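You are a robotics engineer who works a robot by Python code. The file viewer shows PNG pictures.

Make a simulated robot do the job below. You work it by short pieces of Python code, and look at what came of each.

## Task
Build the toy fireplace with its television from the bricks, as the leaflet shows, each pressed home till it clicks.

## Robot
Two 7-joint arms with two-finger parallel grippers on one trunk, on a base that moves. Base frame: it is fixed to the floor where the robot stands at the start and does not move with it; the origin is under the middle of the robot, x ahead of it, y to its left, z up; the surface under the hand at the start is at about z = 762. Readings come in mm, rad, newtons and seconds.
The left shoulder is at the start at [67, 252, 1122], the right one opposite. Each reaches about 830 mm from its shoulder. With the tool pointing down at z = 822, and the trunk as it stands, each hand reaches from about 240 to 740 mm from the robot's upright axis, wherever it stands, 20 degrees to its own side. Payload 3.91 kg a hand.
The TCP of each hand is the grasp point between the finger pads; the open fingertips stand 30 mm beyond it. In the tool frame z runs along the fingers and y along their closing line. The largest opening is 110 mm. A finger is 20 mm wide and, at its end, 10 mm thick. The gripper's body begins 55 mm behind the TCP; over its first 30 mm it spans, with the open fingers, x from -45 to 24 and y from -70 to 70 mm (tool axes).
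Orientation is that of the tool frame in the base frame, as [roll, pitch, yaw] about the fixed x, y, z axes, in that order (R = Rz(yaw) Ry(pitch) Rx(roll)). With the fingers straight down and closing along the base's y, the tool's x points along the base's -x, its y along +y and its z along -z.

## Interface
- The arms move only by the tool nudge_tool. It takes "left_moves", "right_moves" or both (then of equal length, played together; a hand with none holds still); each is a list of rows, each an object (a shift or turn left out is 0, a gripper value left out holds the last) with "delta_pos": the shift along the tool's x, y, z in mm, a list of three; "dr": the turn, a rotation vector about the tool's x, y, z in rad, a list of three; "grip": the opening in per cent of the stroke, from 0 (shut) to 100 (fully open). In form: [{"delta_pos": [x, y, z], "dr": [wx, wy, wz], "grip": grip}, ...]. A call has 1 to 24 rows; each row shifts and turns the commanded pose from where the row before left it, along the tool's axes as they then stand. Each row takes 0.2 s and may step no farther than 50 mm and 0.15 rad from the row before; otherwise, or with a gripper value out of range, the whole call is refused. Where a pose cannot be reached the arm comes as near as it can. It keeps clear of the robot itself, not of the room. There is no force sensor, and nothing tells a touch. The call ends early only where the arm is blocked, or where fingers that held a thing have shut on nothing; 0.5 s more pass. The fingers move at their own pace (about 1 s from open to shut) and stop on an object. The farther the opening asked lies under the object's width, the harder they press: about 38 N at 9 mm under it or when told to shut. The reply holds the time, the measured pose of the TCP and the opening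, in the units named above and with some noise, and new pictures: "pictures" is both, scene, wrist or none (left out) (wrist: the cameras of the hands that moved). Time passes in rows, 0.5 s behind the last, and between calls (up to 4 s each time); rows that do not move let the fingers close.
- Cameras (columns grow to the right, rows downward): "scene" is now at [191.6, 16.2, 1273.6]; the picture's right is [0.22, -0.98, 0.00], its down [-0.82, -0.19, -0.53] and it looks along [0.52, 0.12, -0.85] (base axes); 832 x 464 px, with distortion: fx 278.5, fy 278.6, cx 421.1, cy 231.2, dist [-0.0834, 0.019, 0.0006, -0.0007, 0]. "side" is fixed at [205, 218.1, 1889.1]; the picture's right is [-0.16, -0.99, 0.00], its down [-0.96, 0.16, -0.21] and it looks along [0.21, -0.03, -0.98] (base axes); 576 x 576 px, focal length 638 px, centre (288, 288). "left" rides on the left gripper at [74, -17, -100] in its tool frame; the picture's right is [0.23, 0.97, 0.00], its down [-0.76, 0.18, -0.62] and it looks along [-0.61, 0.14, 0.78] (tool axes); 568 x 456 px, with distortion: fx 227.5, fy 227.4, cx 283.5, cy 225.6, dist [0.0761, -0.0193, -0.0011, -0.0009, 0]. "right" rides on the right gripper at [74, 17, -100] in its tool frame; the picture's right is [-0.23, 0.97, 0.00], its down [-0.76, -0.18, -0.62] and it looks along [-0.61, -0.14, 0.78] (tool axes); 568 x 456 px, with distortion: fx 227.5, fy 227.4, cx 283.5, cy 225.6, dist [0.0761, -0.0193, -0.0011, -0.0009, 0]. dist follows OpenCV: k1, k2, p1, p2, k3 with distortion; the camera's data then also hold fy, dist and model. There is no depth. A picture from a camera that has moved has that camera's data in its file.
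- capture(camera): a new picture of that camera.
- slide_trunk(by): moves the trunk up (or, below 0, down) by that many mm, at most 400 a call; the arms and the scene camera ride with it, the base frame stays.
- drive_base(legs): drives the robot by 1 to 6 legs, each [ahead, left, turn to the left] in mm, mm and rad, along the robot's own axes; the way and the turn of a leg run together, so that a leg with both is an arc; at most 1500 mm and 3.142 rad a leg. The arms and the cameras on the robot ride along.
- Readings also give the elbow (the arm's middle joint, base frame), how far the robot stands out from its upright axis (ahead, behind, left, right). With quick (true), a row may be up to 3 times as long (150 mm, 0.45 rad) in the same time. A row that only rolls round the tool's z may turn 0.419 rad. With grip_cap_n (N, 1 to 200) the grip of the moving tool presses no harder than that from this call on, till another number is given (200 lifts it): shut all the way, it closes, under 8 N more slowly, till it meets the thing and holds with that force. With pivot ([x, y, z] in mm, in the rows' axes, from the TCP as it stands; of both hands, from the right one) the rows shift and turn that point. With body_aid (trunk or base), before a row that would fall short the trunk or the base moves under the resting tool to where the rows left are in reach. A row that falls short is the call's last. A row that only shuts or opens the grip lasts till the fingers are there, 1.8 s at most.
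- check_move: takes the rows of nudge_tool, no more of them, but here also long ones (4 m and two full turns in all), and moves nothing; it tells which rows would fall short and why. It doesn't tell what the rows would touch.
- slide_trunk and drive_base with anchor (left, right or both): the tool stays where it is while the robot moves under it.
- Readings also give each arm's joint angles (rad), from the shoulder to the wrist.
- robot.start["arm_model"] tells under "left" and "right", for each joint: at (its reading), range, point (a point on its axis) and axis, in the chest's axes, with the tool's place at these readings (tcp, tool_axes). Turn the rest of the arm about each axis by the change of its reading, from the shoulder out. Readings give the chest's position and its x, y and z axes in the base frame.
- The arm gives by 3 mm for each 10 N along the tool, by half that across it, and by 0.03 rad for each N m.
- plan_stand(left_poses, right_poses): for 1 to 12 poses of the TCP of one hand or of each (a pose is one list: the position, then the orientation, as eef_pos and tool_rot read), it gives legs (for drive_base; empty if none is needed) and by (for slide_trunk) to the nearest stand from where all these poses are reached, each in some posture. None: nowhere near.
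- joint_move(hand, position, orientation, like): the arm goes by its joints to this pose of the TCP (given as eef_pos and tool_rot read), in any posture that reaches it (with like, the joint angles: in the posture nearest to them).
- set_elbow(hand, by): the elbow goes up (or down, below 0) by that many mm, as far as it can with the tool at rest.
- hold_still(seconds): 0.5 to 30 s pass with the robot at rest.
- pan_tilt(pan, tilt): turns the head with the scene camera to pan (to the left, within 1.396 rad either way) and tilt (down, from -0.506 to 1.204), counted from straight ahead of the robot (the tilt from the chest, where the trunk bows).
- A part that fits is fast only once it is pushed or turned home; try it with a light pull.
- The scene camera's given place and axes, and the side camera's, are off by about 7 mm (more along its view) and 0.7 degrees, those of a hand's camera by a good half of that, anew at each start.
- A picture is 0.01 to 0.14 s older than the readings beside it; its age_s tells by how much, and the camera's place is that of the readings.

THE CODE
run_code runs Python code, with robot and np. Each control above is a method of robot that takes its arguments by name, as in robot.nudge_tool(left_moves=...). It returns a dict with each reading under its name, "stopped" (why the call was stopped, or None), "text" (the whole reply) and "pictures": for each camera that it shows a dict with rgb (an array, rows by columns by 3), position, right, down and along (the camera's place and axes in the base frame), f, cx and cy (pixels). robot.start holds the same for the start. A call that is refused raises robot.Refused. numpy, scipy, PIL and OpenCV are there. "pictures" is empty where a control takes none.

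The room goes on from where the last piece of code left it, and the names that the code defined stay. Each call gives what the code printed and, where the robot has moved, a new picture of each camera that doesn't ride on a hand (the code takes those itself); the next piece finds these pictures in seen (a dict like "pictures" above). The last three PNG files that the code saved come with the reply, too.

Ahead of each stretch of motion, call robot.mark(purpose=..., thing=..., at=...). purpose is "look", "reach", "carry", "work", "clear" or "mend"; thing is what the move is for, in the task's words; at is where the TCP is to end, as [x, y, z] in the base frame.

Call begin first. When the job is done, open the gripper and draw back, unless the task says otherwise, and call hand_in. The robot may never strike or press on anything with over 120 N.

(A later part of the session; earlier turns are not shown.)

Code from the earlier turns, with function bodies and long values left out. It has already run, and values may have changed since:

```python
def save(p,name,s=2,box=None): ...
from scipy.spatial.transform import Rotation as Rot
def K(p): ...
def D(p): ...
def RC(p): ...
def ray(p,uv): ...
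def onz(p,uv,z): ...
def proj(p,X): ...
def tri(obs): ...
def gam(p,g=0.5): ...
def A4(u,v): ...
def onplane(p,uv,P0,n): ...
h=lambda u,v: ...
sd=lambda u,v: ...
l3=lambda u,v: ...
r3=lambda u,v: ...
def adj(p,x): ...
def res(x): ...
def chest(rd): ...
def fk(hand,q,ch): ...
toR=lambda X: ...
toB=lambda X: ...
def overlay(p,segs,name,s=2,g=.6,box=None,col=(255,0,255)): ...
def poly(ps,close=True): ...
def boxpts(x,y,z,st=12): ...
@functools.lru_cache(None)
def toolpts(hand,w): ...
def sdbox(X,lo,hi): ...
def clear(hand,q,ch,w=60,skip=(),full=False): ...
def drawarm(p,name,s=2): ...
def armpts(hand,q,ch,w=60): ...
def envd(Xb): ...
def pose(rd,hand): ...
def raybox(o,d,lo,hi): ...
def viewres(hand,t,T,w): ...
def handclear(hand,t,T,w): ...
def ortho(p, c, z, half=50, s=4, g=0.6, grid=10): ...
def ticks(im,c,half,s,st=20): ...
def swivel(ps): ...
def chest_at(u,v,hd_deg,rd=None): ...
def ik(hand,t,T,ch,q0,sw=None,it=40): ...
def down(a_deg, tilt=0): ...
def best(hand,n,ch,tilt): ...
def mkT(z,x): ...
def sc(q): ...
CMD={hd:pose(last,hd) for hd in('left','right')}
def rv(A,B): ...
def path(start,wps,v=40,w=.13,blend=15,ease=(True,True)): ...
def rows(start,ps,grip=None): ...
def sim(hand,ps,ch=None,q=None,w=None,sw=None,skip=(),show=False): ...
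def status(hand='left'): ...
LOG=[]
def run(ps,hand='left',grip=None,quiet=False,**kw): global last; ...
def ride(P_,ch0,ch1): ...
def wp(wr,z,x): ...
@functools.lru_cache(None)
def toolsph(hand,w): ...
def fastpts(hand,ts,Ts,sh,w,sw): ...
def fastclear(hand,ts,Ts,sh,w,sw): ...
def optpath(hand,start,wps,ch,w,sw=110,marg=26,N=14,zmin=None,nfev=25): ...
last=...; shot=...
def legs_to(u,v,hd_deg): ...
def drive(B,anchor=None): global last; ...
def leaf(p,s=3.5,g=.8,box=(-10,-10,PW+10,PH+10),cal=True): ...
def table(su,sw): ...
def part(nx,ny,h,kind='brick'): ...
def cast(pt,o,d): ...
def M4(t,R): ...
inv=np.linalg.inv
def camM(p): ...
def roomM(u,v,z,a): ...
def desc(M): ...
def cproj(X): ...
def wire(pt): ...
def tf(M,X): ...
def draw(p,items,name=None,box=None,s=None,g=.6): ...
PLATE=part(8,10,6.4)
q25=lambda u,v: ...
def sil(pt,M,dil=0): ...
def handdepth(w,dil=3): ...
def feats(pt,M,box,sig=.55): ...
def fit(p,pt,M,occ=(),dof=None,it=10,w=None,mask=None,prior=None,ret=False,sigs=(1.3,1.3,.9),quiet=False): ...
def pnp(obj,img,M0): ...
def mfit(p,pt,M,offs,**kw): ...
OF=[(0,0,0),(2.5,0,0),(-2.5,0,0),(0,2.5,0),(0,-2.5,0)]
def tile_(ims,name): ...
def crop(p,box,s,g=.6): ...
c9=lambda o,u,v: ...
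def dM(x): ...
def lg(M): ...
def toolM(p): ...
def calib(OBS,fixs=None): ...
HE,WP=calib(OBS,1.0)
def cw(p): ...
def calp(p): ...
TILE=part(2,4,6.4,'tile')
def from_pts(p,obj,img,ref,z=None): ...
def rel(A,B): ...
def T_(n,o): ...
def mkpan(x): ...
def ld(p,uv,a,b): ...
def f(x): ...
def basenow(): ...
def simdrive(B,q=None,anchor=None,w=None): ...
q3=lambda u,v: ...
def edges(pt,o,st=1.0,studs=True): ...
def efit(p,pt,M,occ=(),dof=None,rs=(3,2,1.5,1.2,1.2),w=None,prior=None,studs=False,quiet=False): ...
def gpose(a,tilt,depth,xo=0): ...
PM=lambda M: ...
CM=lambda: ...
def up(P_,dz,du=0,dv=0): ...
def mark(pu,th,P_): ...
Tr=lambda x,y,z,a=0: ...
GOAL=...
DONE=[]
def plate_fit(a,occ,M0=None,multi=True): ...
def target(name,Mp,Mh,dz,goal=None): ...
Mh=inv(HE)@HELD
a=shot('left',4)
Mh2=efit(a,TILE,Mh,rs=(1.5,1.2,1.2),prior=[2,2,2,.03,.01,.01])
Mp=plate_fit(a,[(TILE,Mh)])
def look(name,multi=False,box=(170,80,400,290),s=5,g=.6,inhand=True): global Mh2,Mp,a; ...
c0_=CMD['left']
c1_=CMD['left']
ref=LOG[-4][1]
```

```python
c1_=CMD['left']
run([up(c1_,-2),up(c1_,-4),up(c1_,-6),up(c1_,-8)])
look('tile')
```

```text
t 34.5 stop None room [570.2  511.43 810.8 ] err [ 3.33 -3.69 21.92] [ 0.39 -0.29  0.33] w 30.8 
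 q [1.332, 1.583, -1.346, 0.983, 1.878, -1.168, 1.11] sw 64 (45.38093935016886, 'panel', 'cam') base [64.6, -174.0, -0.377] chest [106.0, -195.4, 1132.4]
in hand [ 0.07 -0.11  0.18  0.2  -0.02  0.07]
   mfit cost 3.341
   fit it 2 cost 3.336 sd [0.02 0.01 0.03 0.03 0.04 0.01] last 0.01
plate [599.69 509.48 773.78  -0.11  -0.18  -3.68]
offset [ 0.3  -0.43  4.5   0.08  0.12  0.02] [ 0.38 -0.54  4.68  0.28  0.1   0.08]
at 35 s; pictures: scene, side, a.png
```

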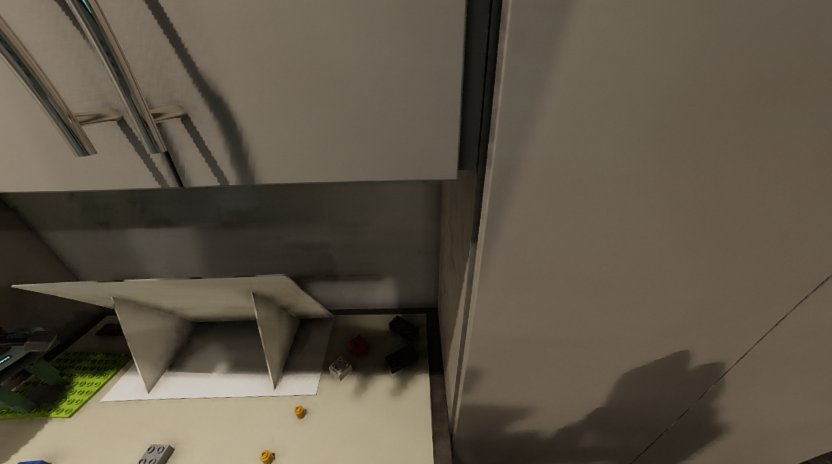

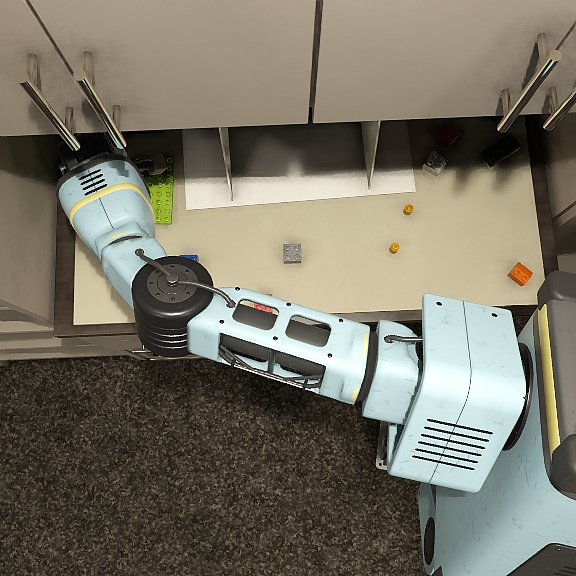

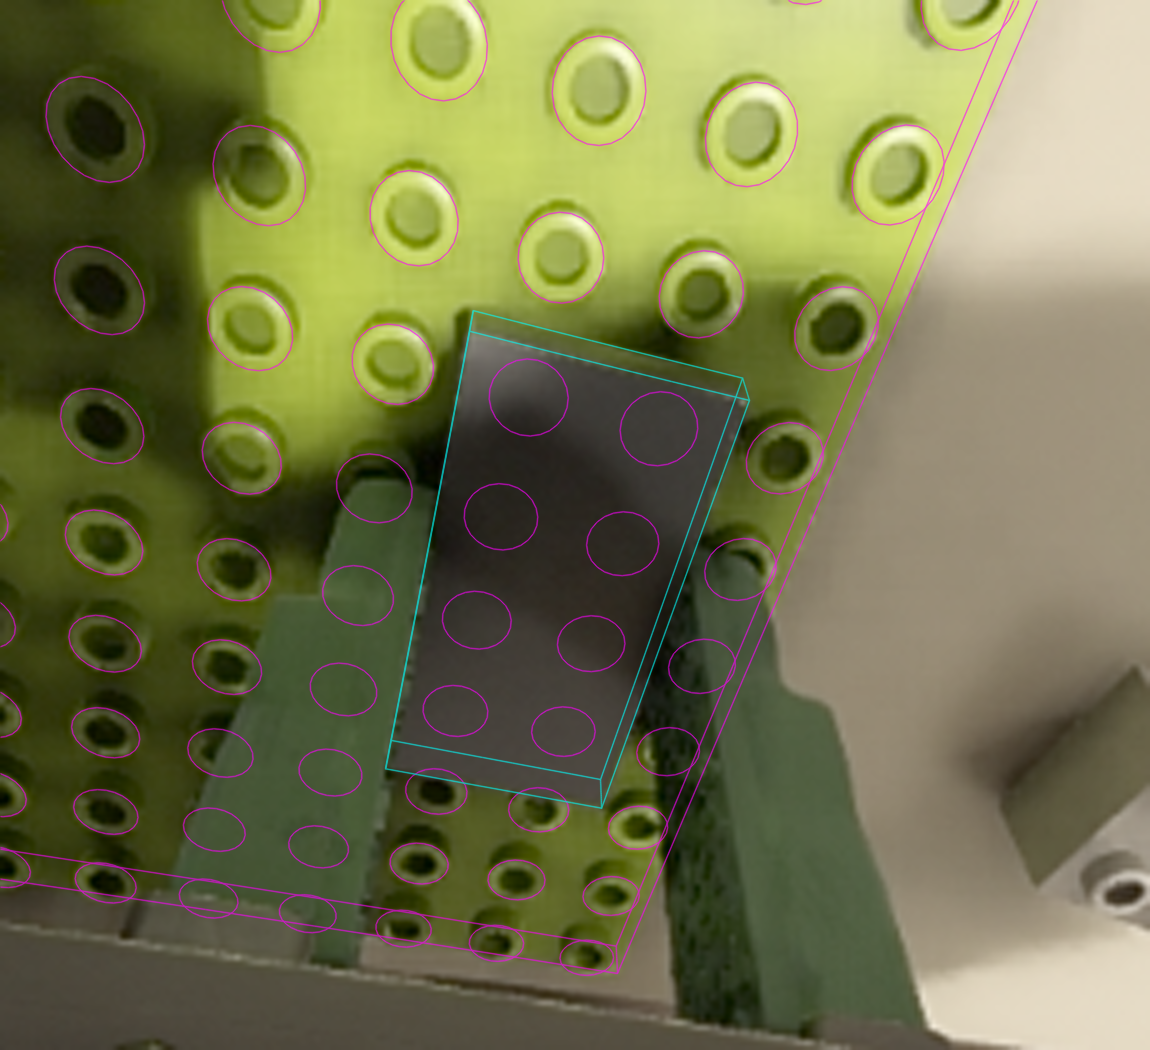

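```python
c1_=CMD['left'];z=toR(c1_[0])[2]
mark('work','grey tile',up(c1_,814.3-z))
run(path(c1_,[up(c1_,814.3-z)],v=10))
look('tile')
```

```text
t 35.8 stop None room [569.77 513.39 816.1 ] err [ 2.9  -1.72  1.8 ] [ 0.39 -0.18  0.44] w 30.8 
 q [1.33, 1.606, -1.33, 1.016, 1.869, -1.173, 1.124] sw 64 (43.4168732603617, 'panel', 'cam') base [64.6, -174.0, -0.377] chest [109.7, -191.6, 1131.7]
in hand [-0.04 -0.19  0.27 -0.18  0.3   0.23]
   mfit cost 3.390
   fit it 6 cost 3.236 sd [0.02 0.01 0.03 0.03 0.04 0.01] last 0.01
plate [600.12 510.78 773.91  -0.06  -0.12  -3.76]
offset [ 0.29  0.62  8.18 -0.02  0.08 -0.  ] [ 0.25  0.43  8.45 -0.19  0.38  0.23]
at 36 s; pictures: scene, side, a.png
```

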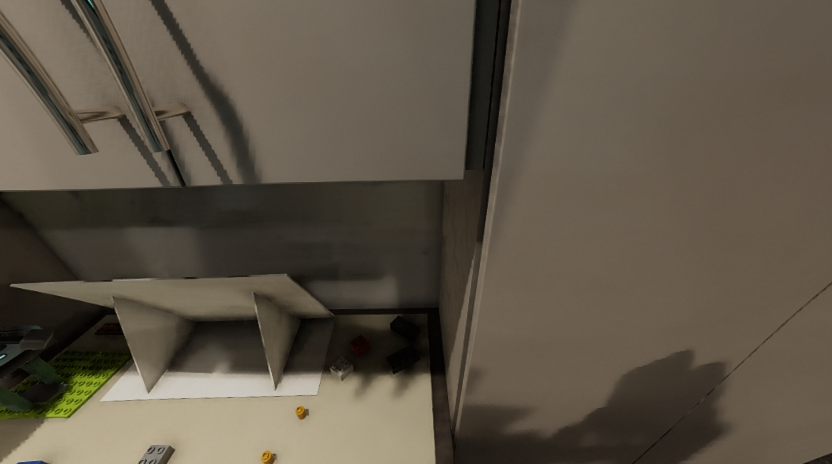

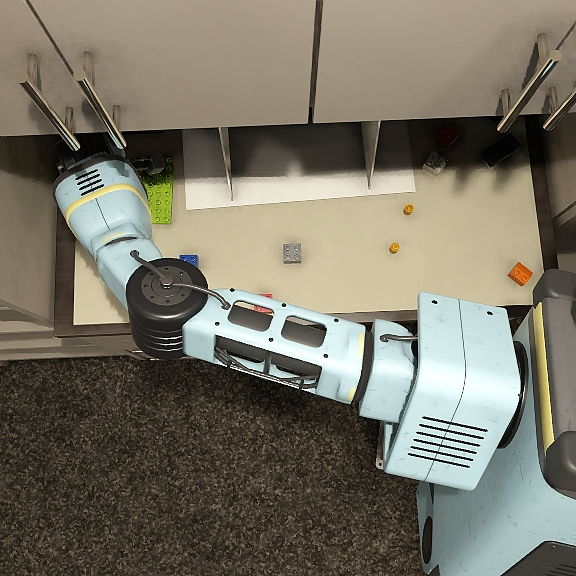

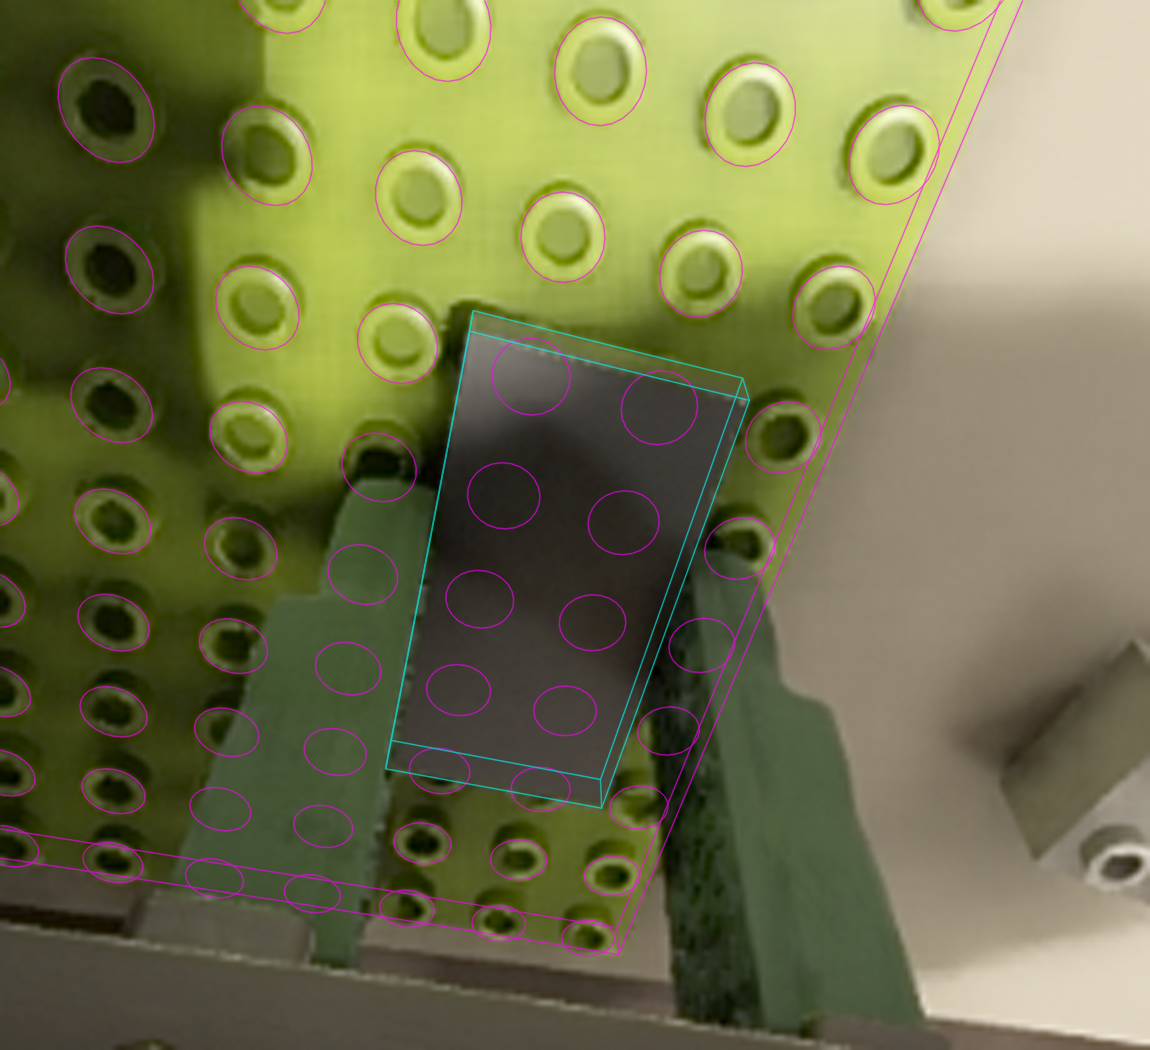

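```python
c1_=CMD['left']
run([up(c1_,-1.5,-.4,-.1),up(c1_,-3.5,-.5,-.15),up(c1_,-5,-.5,-.15)])
look('tile')
```

```text
t 36.6 stop None room [569.69 513.18 810.5 ] err [ 3.33 -1.78  1.2 ] [ 0.39 -0.29  0.44] w 30.8 
 q [1.323, 1.604, -1.337, 1.016, 1.874, -1.161, 1.124] sw 64 (46.0605951344852, 'panel', 'cam') base [64.7, -174.0, -0.377] chest [109.8, -191.6, 1131.8]
in hand [ 0.02 -0.21  0.26  0.09  0.2   0.12]
   mfit cost 3.451
   fit it 5 cost 3.308 sd [0.02 0.01 0.03 0.03 0.04 0.01] last 0.01
plate [600.67 510.49 775.3    0.04  -0.16  -3.78]
offset [-0.53  0.42  4.58  0.01  0.13 -0.01] [-0.51  0.21  4.84  0.1   0.33  0.1 ]
at 37 s; pictures: scene, side, a.png
```

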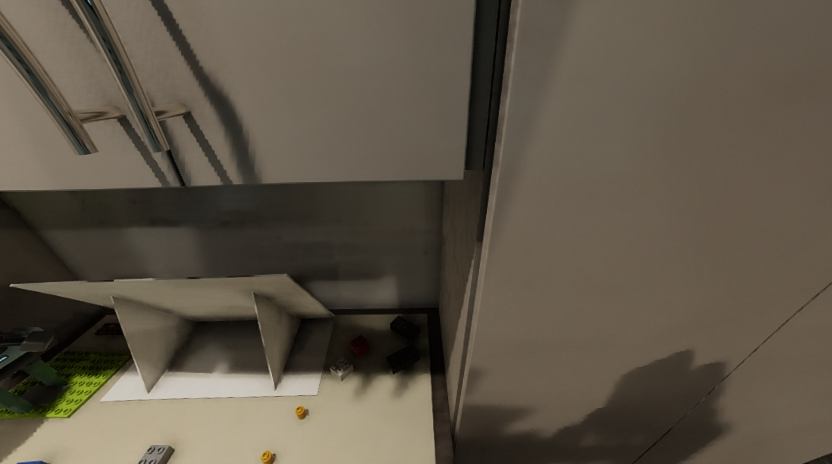

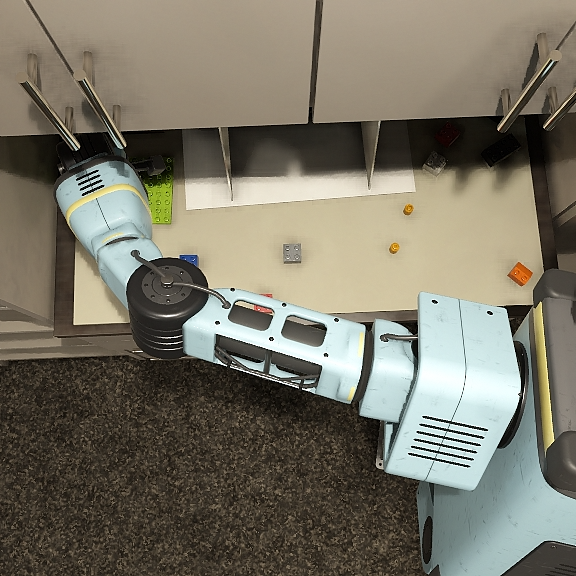

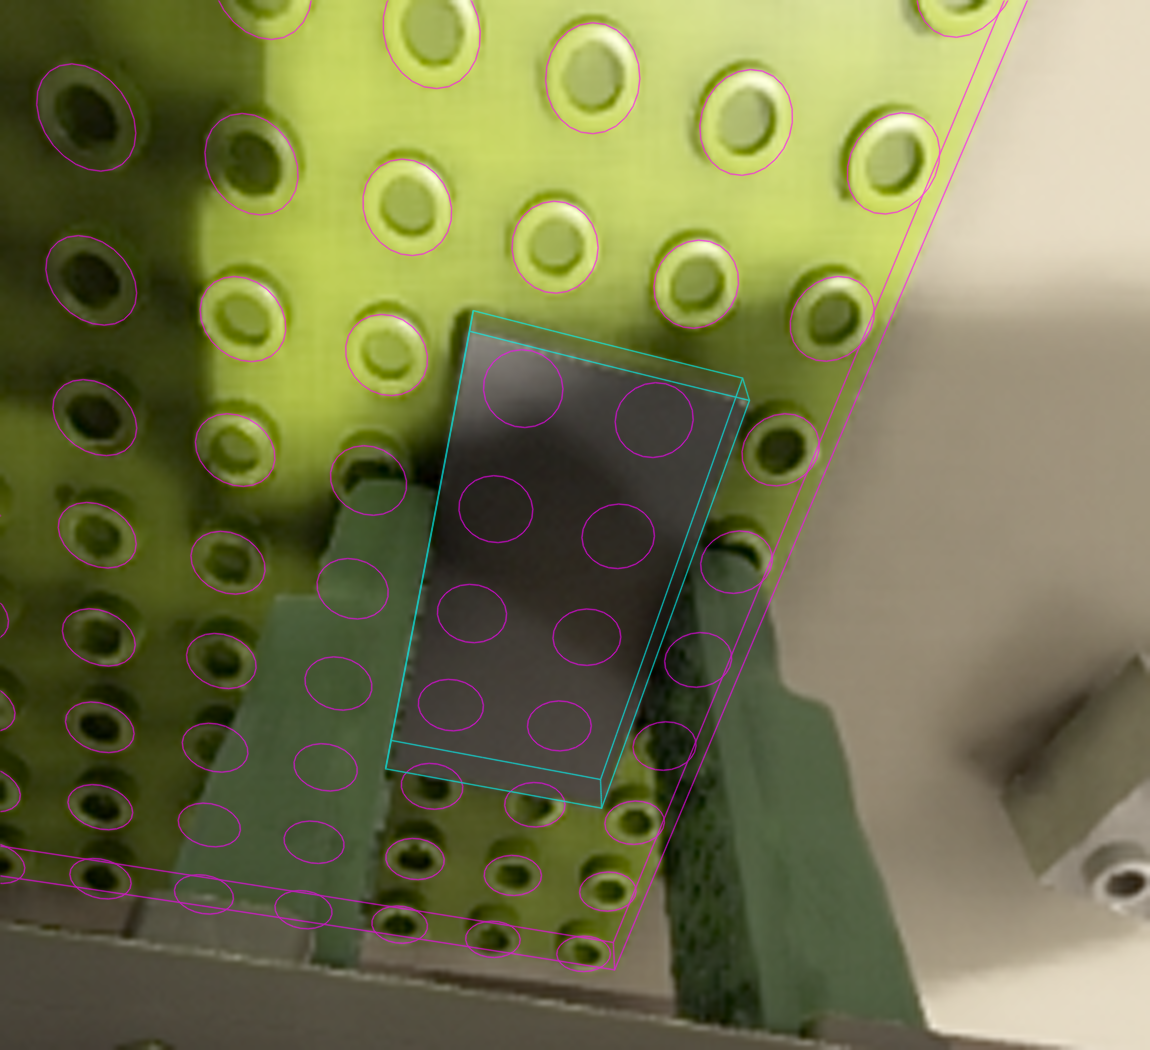

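```python
c1_=CMD['left']
run([up(c1_,0,.35,-.25),up(c1_,0,.7,-.5)])
look('tile')
```

```text
t 37.3 stop None room [569.6  513.07 810.5 ] err [ 2.54 -1.39  1.2 ] [ 0.28 -0.3   0.44] w 30.8 
 q [1.323, 1.6, -1.335, 1.011, 1.874, -1.164, 1.121] sw 64 (45.56881849826226, 'panel', 'cam') base [64.6, -174.0, -0.377] chest [109.4, -191.9, 1131.8]
in hand [ 0.02 -0.18  0.2   0.19  0.25  0.12]
   mfit cost 3.363
   fit it 3 cost 3.318 sd [0.02 0.01 0.03 0.03 0.04 0.01] last 0.01
plate [600.59 510.34 775.22  -0.05  -0.13  -3.74]
offset [-0.53  0.4   4.53  0.06  0.19 -0.07] [-0.51  0.22  4.72  0.25  0.45  0.05]
at 37 s; pictures: scene, side, a.png
```

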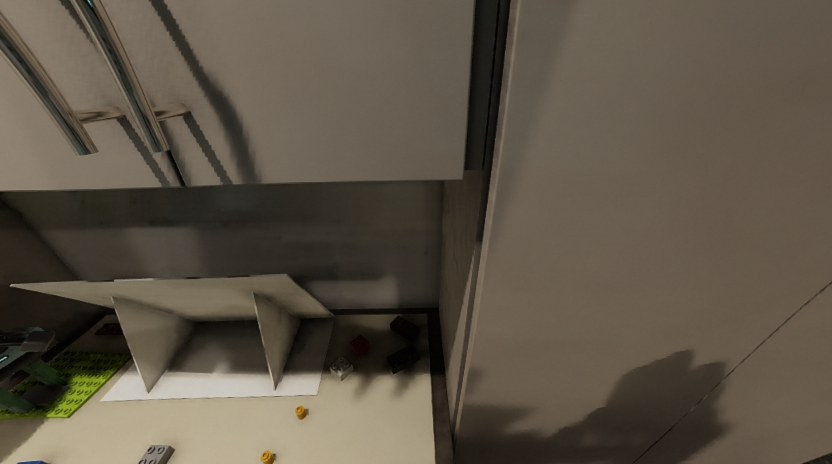

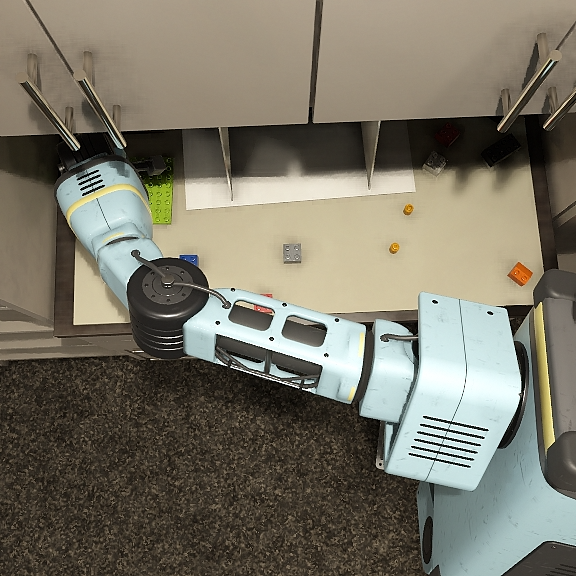

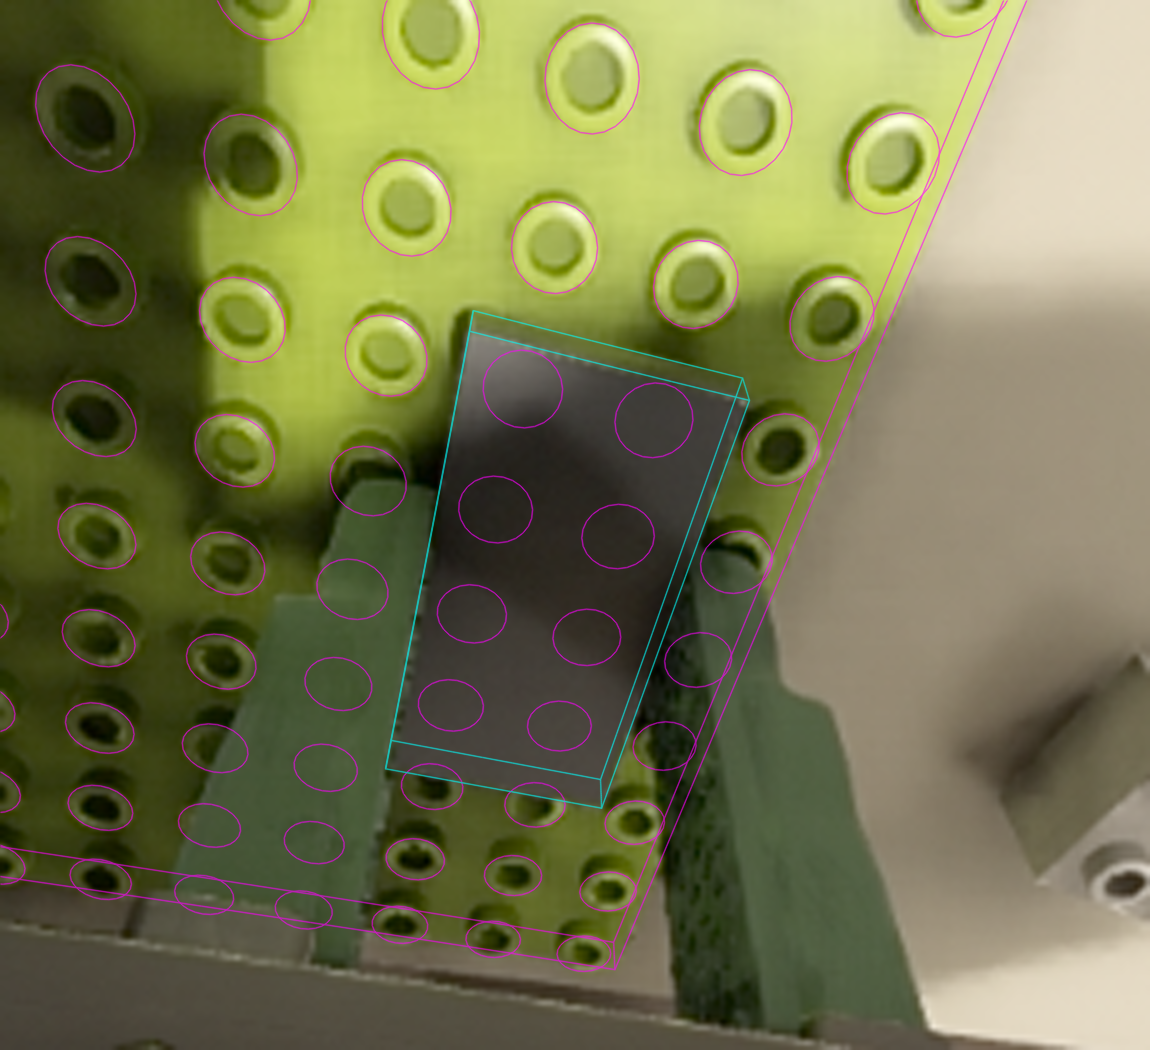

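```python
c2_=up(c1_,0,.5,-.35)
run([up(c2_,1.5),up(c2_,3),up(c2_,3),up(c2_,1.5),up(c2_,0)])
look('tile')
```

```text
t 38.6 stop None room [569.73 512.88 810.5 ] err [ 2.86 -1.73  1.2 ] [ 0.28 -0.18  0.33] w 30.8 
 q [1.321, 1.6, -1.333, 1.012, 1.874, -1.164, 1.122] sw 64 (45.280397640000004, 'panel', 'cam') base [64.6, -174.0, -0.377] chest [109.5, -191.8, 1131.8]
in hand [ 0.01 -0.19  0.19  0.15  0.2   0.13]
   mfit cost 3.352
   fit it 3 cost 3.300 sd [0.02 0.01 0.03 0.03 0.04 0.01] last 0.01
plate [600.6  510.32 775.26  -0.04  -0.15  -3.75]
offset [-0.4   0.19  4.57  0.03  0.18 -0.  ] [-0.39 -0.    4.75  0.18  0.38  0.12]
at 39 s; pictures: scene, side, a.png
```

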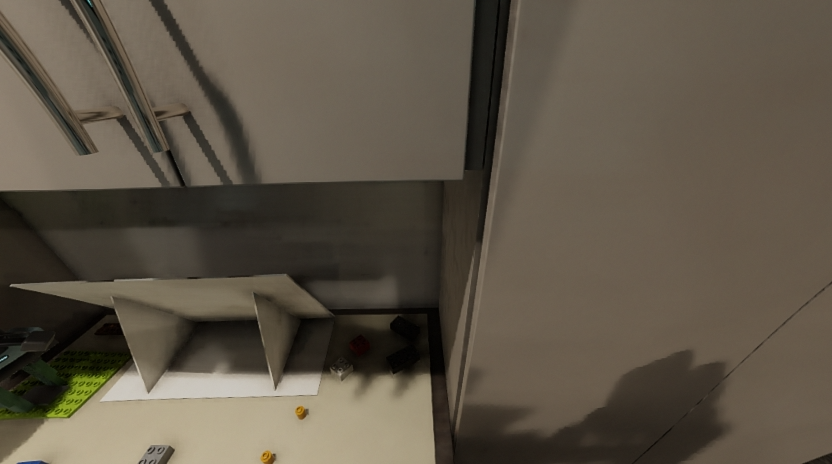

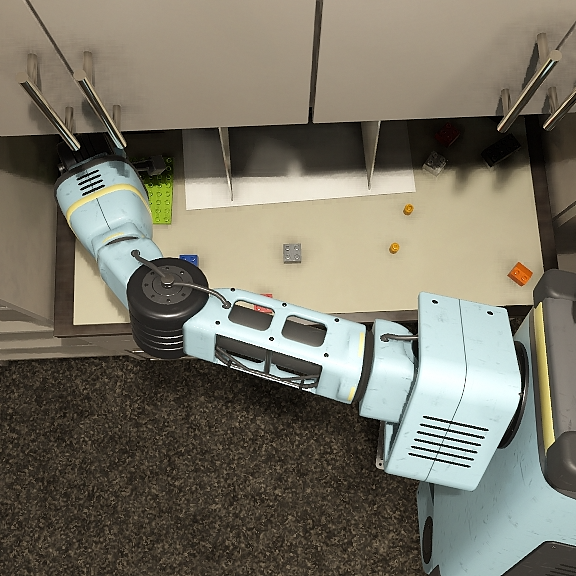

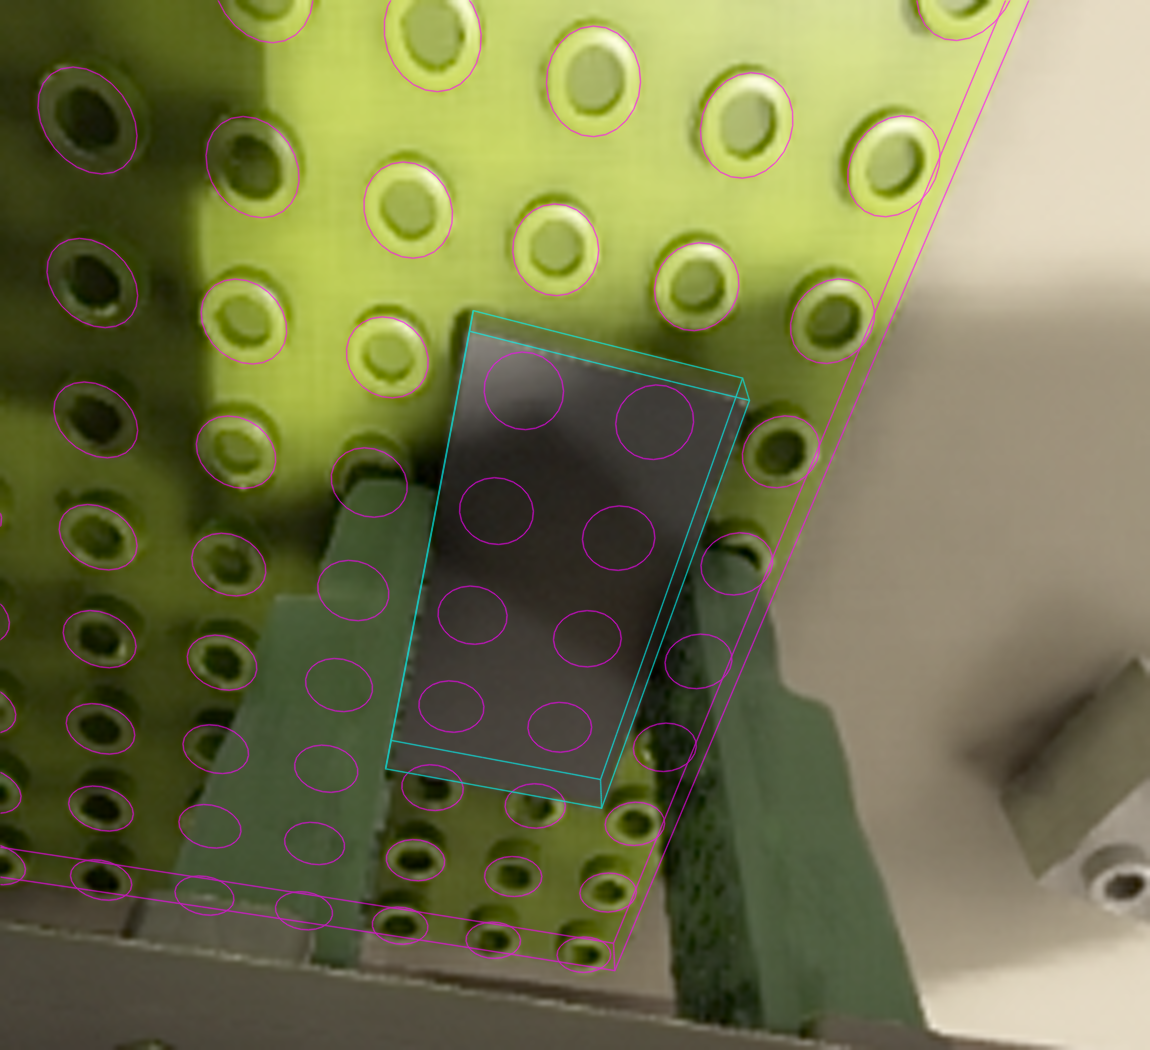

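```python
for (c_,rd) in LOG[-9:]:
    print(round(toR(c_[0])[2],1),rd['left_eef_pos'][2],np.degrees(Rot.from_matrix(chest(rd)[1]@inv(chest(ref)[1])).as_rotvec()),rd['right_eef_pos'])
c1_=CMD['left'];z0=last['left_eef_pos'][2]
mark('work','grey tile',up(c1_,-3))
for d in(12,21,28):
    run(path(CMD['left'],[up(c1_,-d)],v=4,ease=(False,False)),quiet=True)
    print(d,last['left_eef_pos'],np.degrees(Rot.from_matrix(chest(last)[1]@inv(chest(ref)[1])).as_rotvec()),last['right_eef_pos'])
    if last['left_eef_pos'][2]<z0-1:break
look('tile')
```

```text
815.0 815.4 [ 0.  0. -0.] [236.1, -608.8, 900.5]
806.9 811.0 [ 0.04 -0.04 -0.01] [235.2, -608.9, 899.9]
803.9 810.9 [ 0.09 -0.06 -0.01] [234.2, -609.7, 899.4]
796.9 810.9 [ 0.14 -0.12 -0.  ] [234.1, -609.4, 898.8]
788.9 810.8 [ 0.21 -0.17 -0.  ] [233.9, -609.1, 898.7]
814.3 816.1 [ 0.01 -0.    0.01] [235.2, -607.0, 900.2]
809.3 810.5 [ 0.01 -0.    0.  ] [235.2, -607.1, 899.9]
809.3 810.5 [ 0.02 -0.02  0.  ] [234.9, -607.2, 899.7]
809.3 810.5 [ 0.02 -0.02 -0.  ] [235.0, -607.2, 899.7]
12 [624.9, 444.0, 810.5] [ 0.11 -0.11 -0.01] [234.1, -610.3, 900.2]
21 [624.9, 444.0, 810.4] [ 0.19 -0.18 -0.01] [234.1, -610.1, 898.7]
time_s: 41.3
left_eef_pos: [627.4, 447.7, 811.7]
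left_tool_rot: [-3.14, 0.0, -1.743]
left_gripper_width: 30.8
left_joint angles: [1.312, 1.583, -1.316, 0.972, 1.874, -1.173, 1.101]
left_elbow: [359.5, 338.1, 1111.2]
right_eef_pos: [235.9, -609.1, 900.5]
right_tool_rot: [3.138, 0.0, 2.472]
right_gripper_width: 109.9
right_joint angles: [1.833, 1.48, -1.464, 2.468, -1.677, 1.51, -1.857]
right_elbow: [-33.2, -759.9, 1110.2]
left joints allow a turn about the tool's z of: [4.014, -1.92]
trunk travel left (down, up): [-387.0, 128.0]
robot x, y, heading: [64.7, -173.9, -0.377]
stands out: [370.0, 296.0, 836.0, 649.0]
chest position: [108.3, -192.8, 1131.7]
chest axes: [[0.8217, -0.3224, -0.4699], [0.366, 0.9306, 0.0015], [0.4368, -0.1733, 0.8827]]
head pan, tilt: [0.222, 0.55]
stopped in row 2 (left hand): the arm was blocked; the commanded pose is now the measured one
t 41.3 stop stopped in row 2 (left hand): the arm was blocked; the commanded pose is now the measured one room [571.78 516.84 811.7 ] err [ 4.92  2.23 30.4 ] [ 0.34 -0.29  0.21] w 30.8 
 q [1.312, 1.583, -1.316, 0.972, 1.874, -1.173, 1.101] sw 64 (45.819957776577056, 'panel', 'cam') base [64.7, -173.9, -0.377] chest [108.3, -192.8, 1131.7]
Traceback (most recent call last):
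  File "code54", line 7, in <module>
    run(path(CMD['left'],[up(c1_,-d)],v=4,ease=(False,False)),quiet=True)
    ~~~^^^^^^^^^^^^^^^^^^^^^^^^^^^^^^^^^^^^^^^^^^^^^^^^^^^^^^^^^^^^^^^^^^
  File "code16", line 62, in run
    print(last['text']);status(hand);CMD[hand]=pose(last,hand);raise RuntimeError('stopped')
                                                               ^^^^^^^^^^^^^^^^^^^^^^^^^^^^^
RuntimeError: stopped
at 41 s; pictures: scene, side
```

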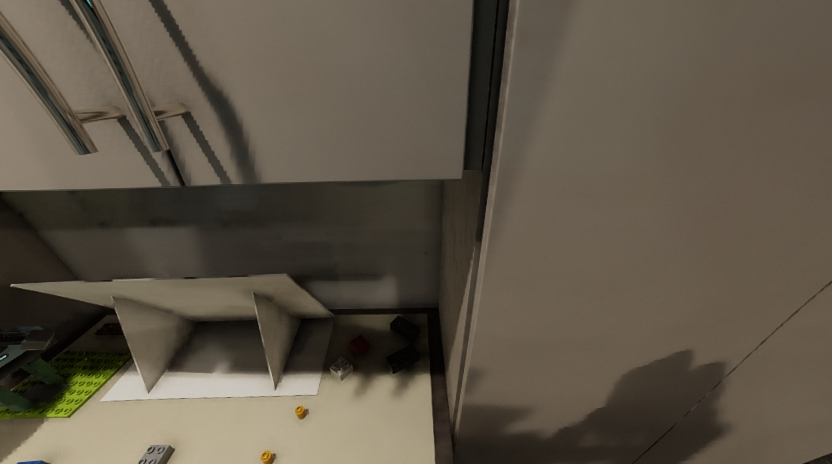

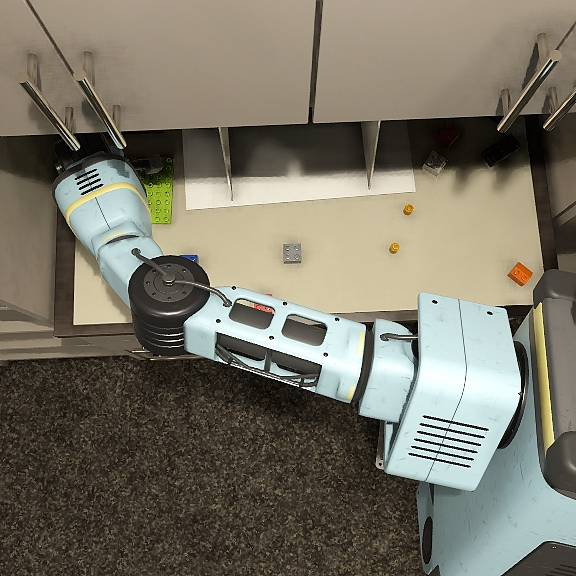

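```python
look('tile',box=(0,0,568,330),s=3)
```

```text
in hand [ 0.11 -0.18  0.41  0.04 -0.01  0.01]
   mfit cost 3.560
   fit it 14 cost 3.331 sd [0.02 0.01 0.03 0.03 0.04 0.01] last 0.02
plate [599.93 510.54 775.14  -0.05  -0.21  -3.78]
offset [1.44 4.21 4.63 0.08 0.11 0.1 ] [1.55 4.03 5.03 0.12 0.1  0.11]
at 41 s; pictures: a.png
```

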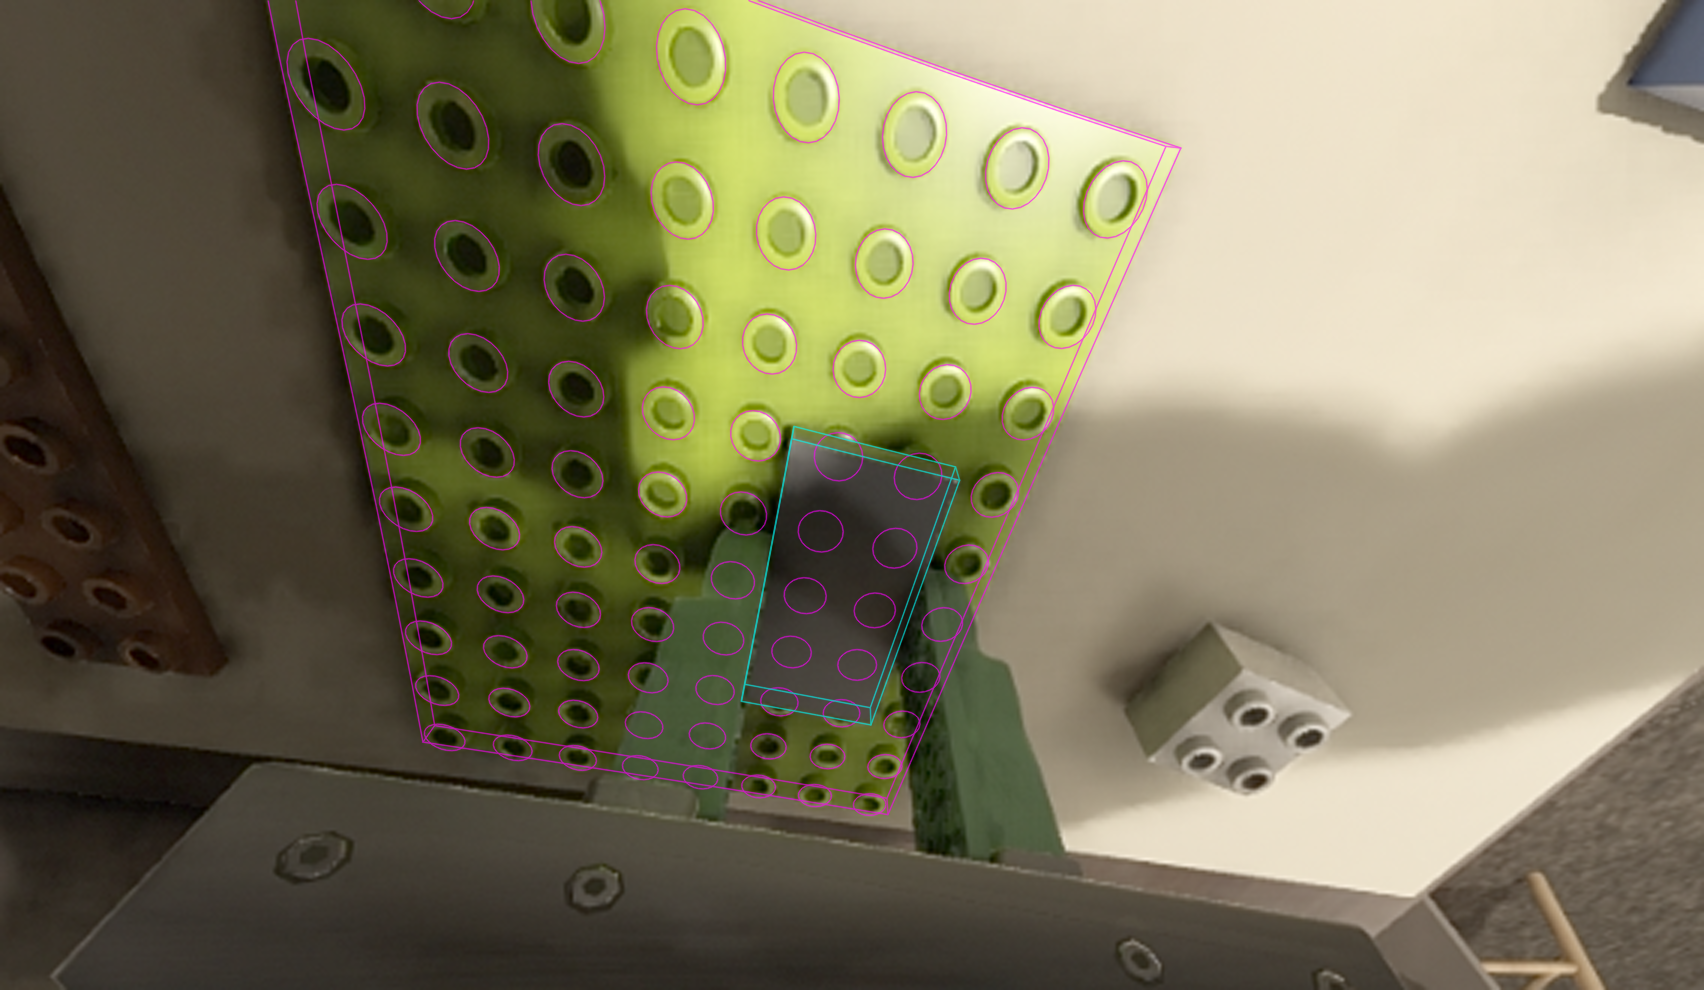

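```python
Mh=efit(a,TILE,Mh,dof=[0,1,2,5],rs=(1.5,1.2,1.2));print(rel(np.eye(4),HE@Mh))
c1_=CMD['left']
mark('mend','grey tile',up(c1_,0,-1.5,-4))
run(path(c1_,[up(c1_,10),up(c1_,24,-1.5,-4.2),up(c1_,12,-1.6,-4.4)],v=9,blend=2))
look('tile')
```

```text
efit n 160 med 0.20 sd [0.12 0.18 0.4  0.   0.   0.24] per edge [ 0.08 -0.1  -0.09  0.59  0.01 -0.01 -0.01  0.  ]
[ -0.66  -0.08  25.7  180.     0.   -89.45]
t 42.9 stop None room [570.53 512.87 817.1 ] err [ 0.35  0.43 -6.6 ] [0.06 0.23 0.17] w 30.8 
 q [1.311, 1.609, -1.304, 1.019, 1.866, -1.182, 1.126] sw 65 (43.08028014389387, 'panel', 'cam') base [64.7, -174.0, -0.377] chest [108.5, -190.4, 1132.1]
in hand [-0.18  0.08 -0.15 -0.27  0.2   0.27]
   mfit cost 3.520
   fit it 14 cost 3.474 sd [0.02 0.01 0.04 0.04 0.05 0.01] last 0.02
plate [600.71 511.15 774.97   0.33  -0.16  -3.74]
offset [ 0.29 -0.24 13.15 -0.51  0.05  0.04] [ 0.12 -0.16 13.01 -0.78  0.25  0.31]
at 43 s; pictures: scene, side, a.png
```

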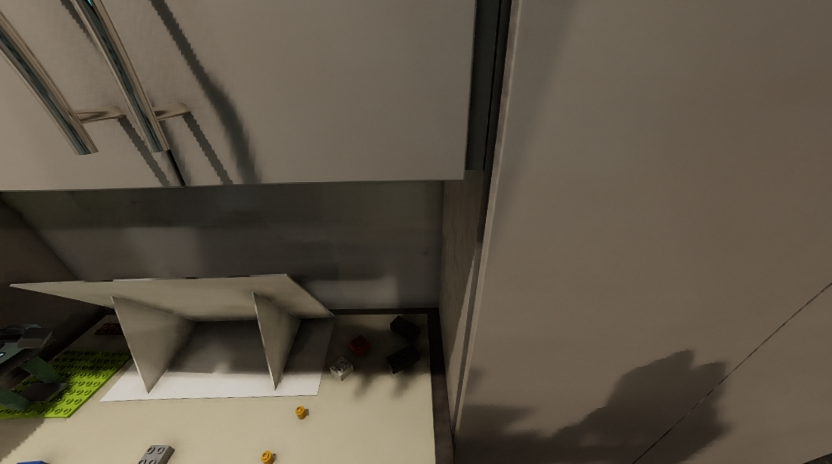

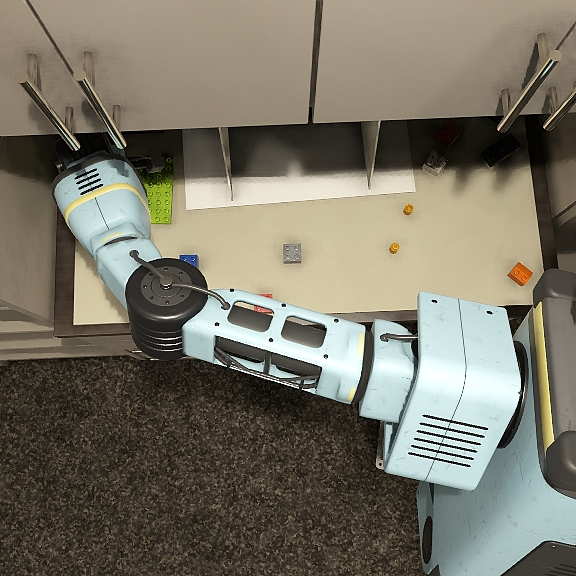

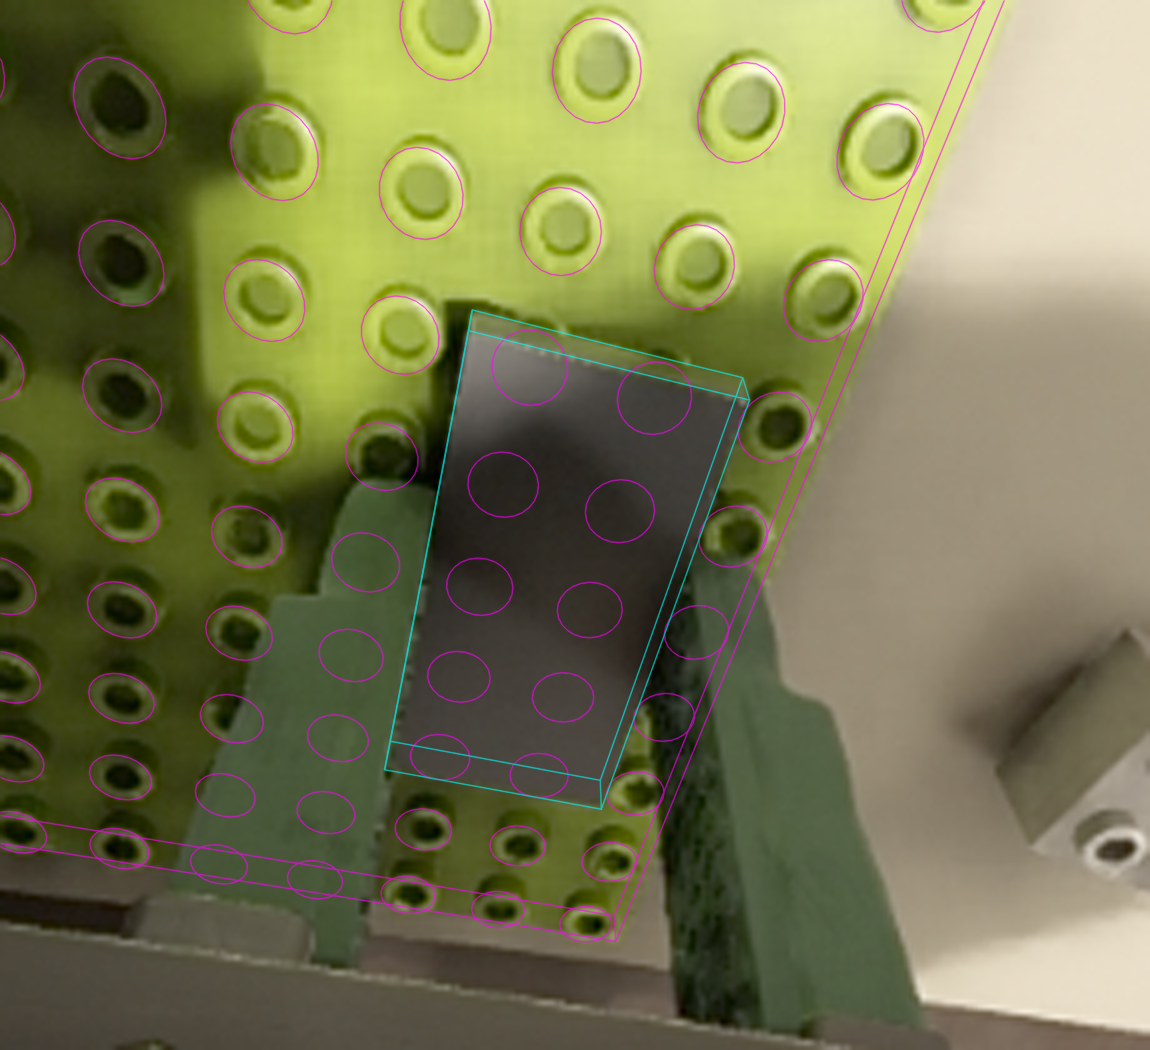

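```python
def plate_fit(a,occ,M0=None,multi=True):
    M=inv(cw(a))@WP if M0 is None else M0
    ocf=lambda M:list(occ)+[(GOAL[n][0],M@GOAL[n][1]) for n in DONE]
    if multi:
        st=[M,inv(M4(*pose(a['rd'],'left'))@HE)@WP];Me=efit(a,PLATE,M,occ=ocf(M),dof=[0,1,2,5],rs=(6,4,3,2,1.5),prior=[4,4,2,.02],quiet=True)
        st+=[Me]+[M@Tr(*o_) for o_ in OF[1:]]
        M=min((fit(a,PLATE,m,occ=ocf(m),dof=[0,1,2,5],it=8,prior=[9,9,3,.02],ret=True,quiet=True) for m in st),key=lambda r:r[1])[0]
        M=min((fit(a,PLATE,m,occ=ocf(m),dof=[0,1,2,5],it=8,sigs=(.9,.9),ret=True,quiet=True) for m in[M4(M[:3,3]*k,M[:3,:3]) for k in(1,.985,1.015)]),key=lambda r:r[1])[0]
    M=fit(a,PLATE,M,occ=ocf(M),it=30,sigs=(),prior=[9,9,9,.01,.01,.05]);print('plate',desc(cw(a)@M));return M
Mp=plate_fit(a,[(TILE,Mh)]);print('offset',rel(Mp@GOAL['tile'][1],Mh))
draw(a,[(PLATE,Mp),(TILE,Mh)],'a.png',box=(0,0,450,330),s=3)
```

```text
fit it 3 cost 3.289 sd [0.02 0.01 0.03 0.03 0.04 0.01] last 0.01
plate [600.26 510.47 776.1   -0.13  -0.23  -3.69]
offset [ 0.72  0.34 12.05 -0.06  0.12 -0.01]
at 43 s; pictures: a.png
```

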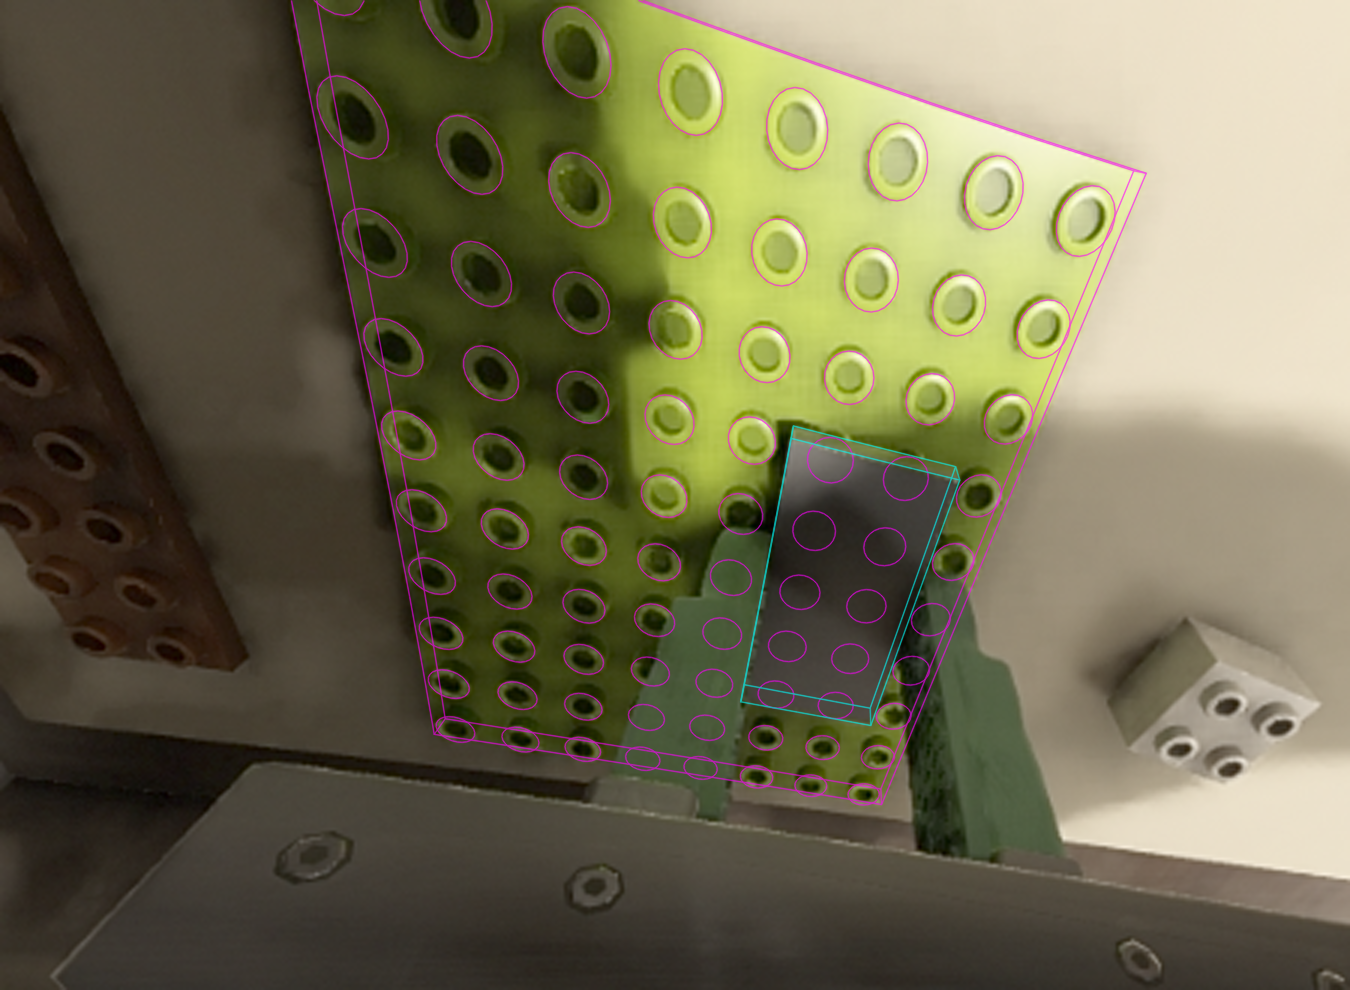

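```python
CMD['left']=up(CMD['left'],-5.5)
WP=roomM(600.3,510,775,-3.74)
k=1+.3/125;Mh=M4(Mh[:3,3]*k,Mh[:3,:3])
c1_=CMD['left']
run([up(c1_,-2,-.65,-.45),up(c1_,-4.5,-.65,-.45),up(c1_,-6.2,-.65,-.45)])
look('tile')
```

```text
t 44.0 stop None room [569.69 511.47 812.7 ] err [ 0.15 -0.53  0.7 ] [0.06 0.23 0.17] w 30.8 
 q [1.3, 1.606, -1.312, 1.023, 1.874, -1.162, 1.127] sw 64 (46.05631831578849, 'panel', 'cam') base [64.6, -174.0, -0.377] chest [108.4, -190.5, 1132.1]
in hand [-0.02 -0.14  0.04  0.17  0.16  0.01]
   fit it 2 cost 3.265 sd [0.02 0.01 0.03 0.03 0.04 0.01] last 0.01
plate [600.41 509.62 773.75  -0.16  -0.14  -3.8 ]
offset [-0.3  -1.23  5.28 -0.02  0.08 -0.  ] [-0.32 -1.37  5.32  0.15  0.24  0.01]
at 44 s; pictures: scene, side, a.png
```

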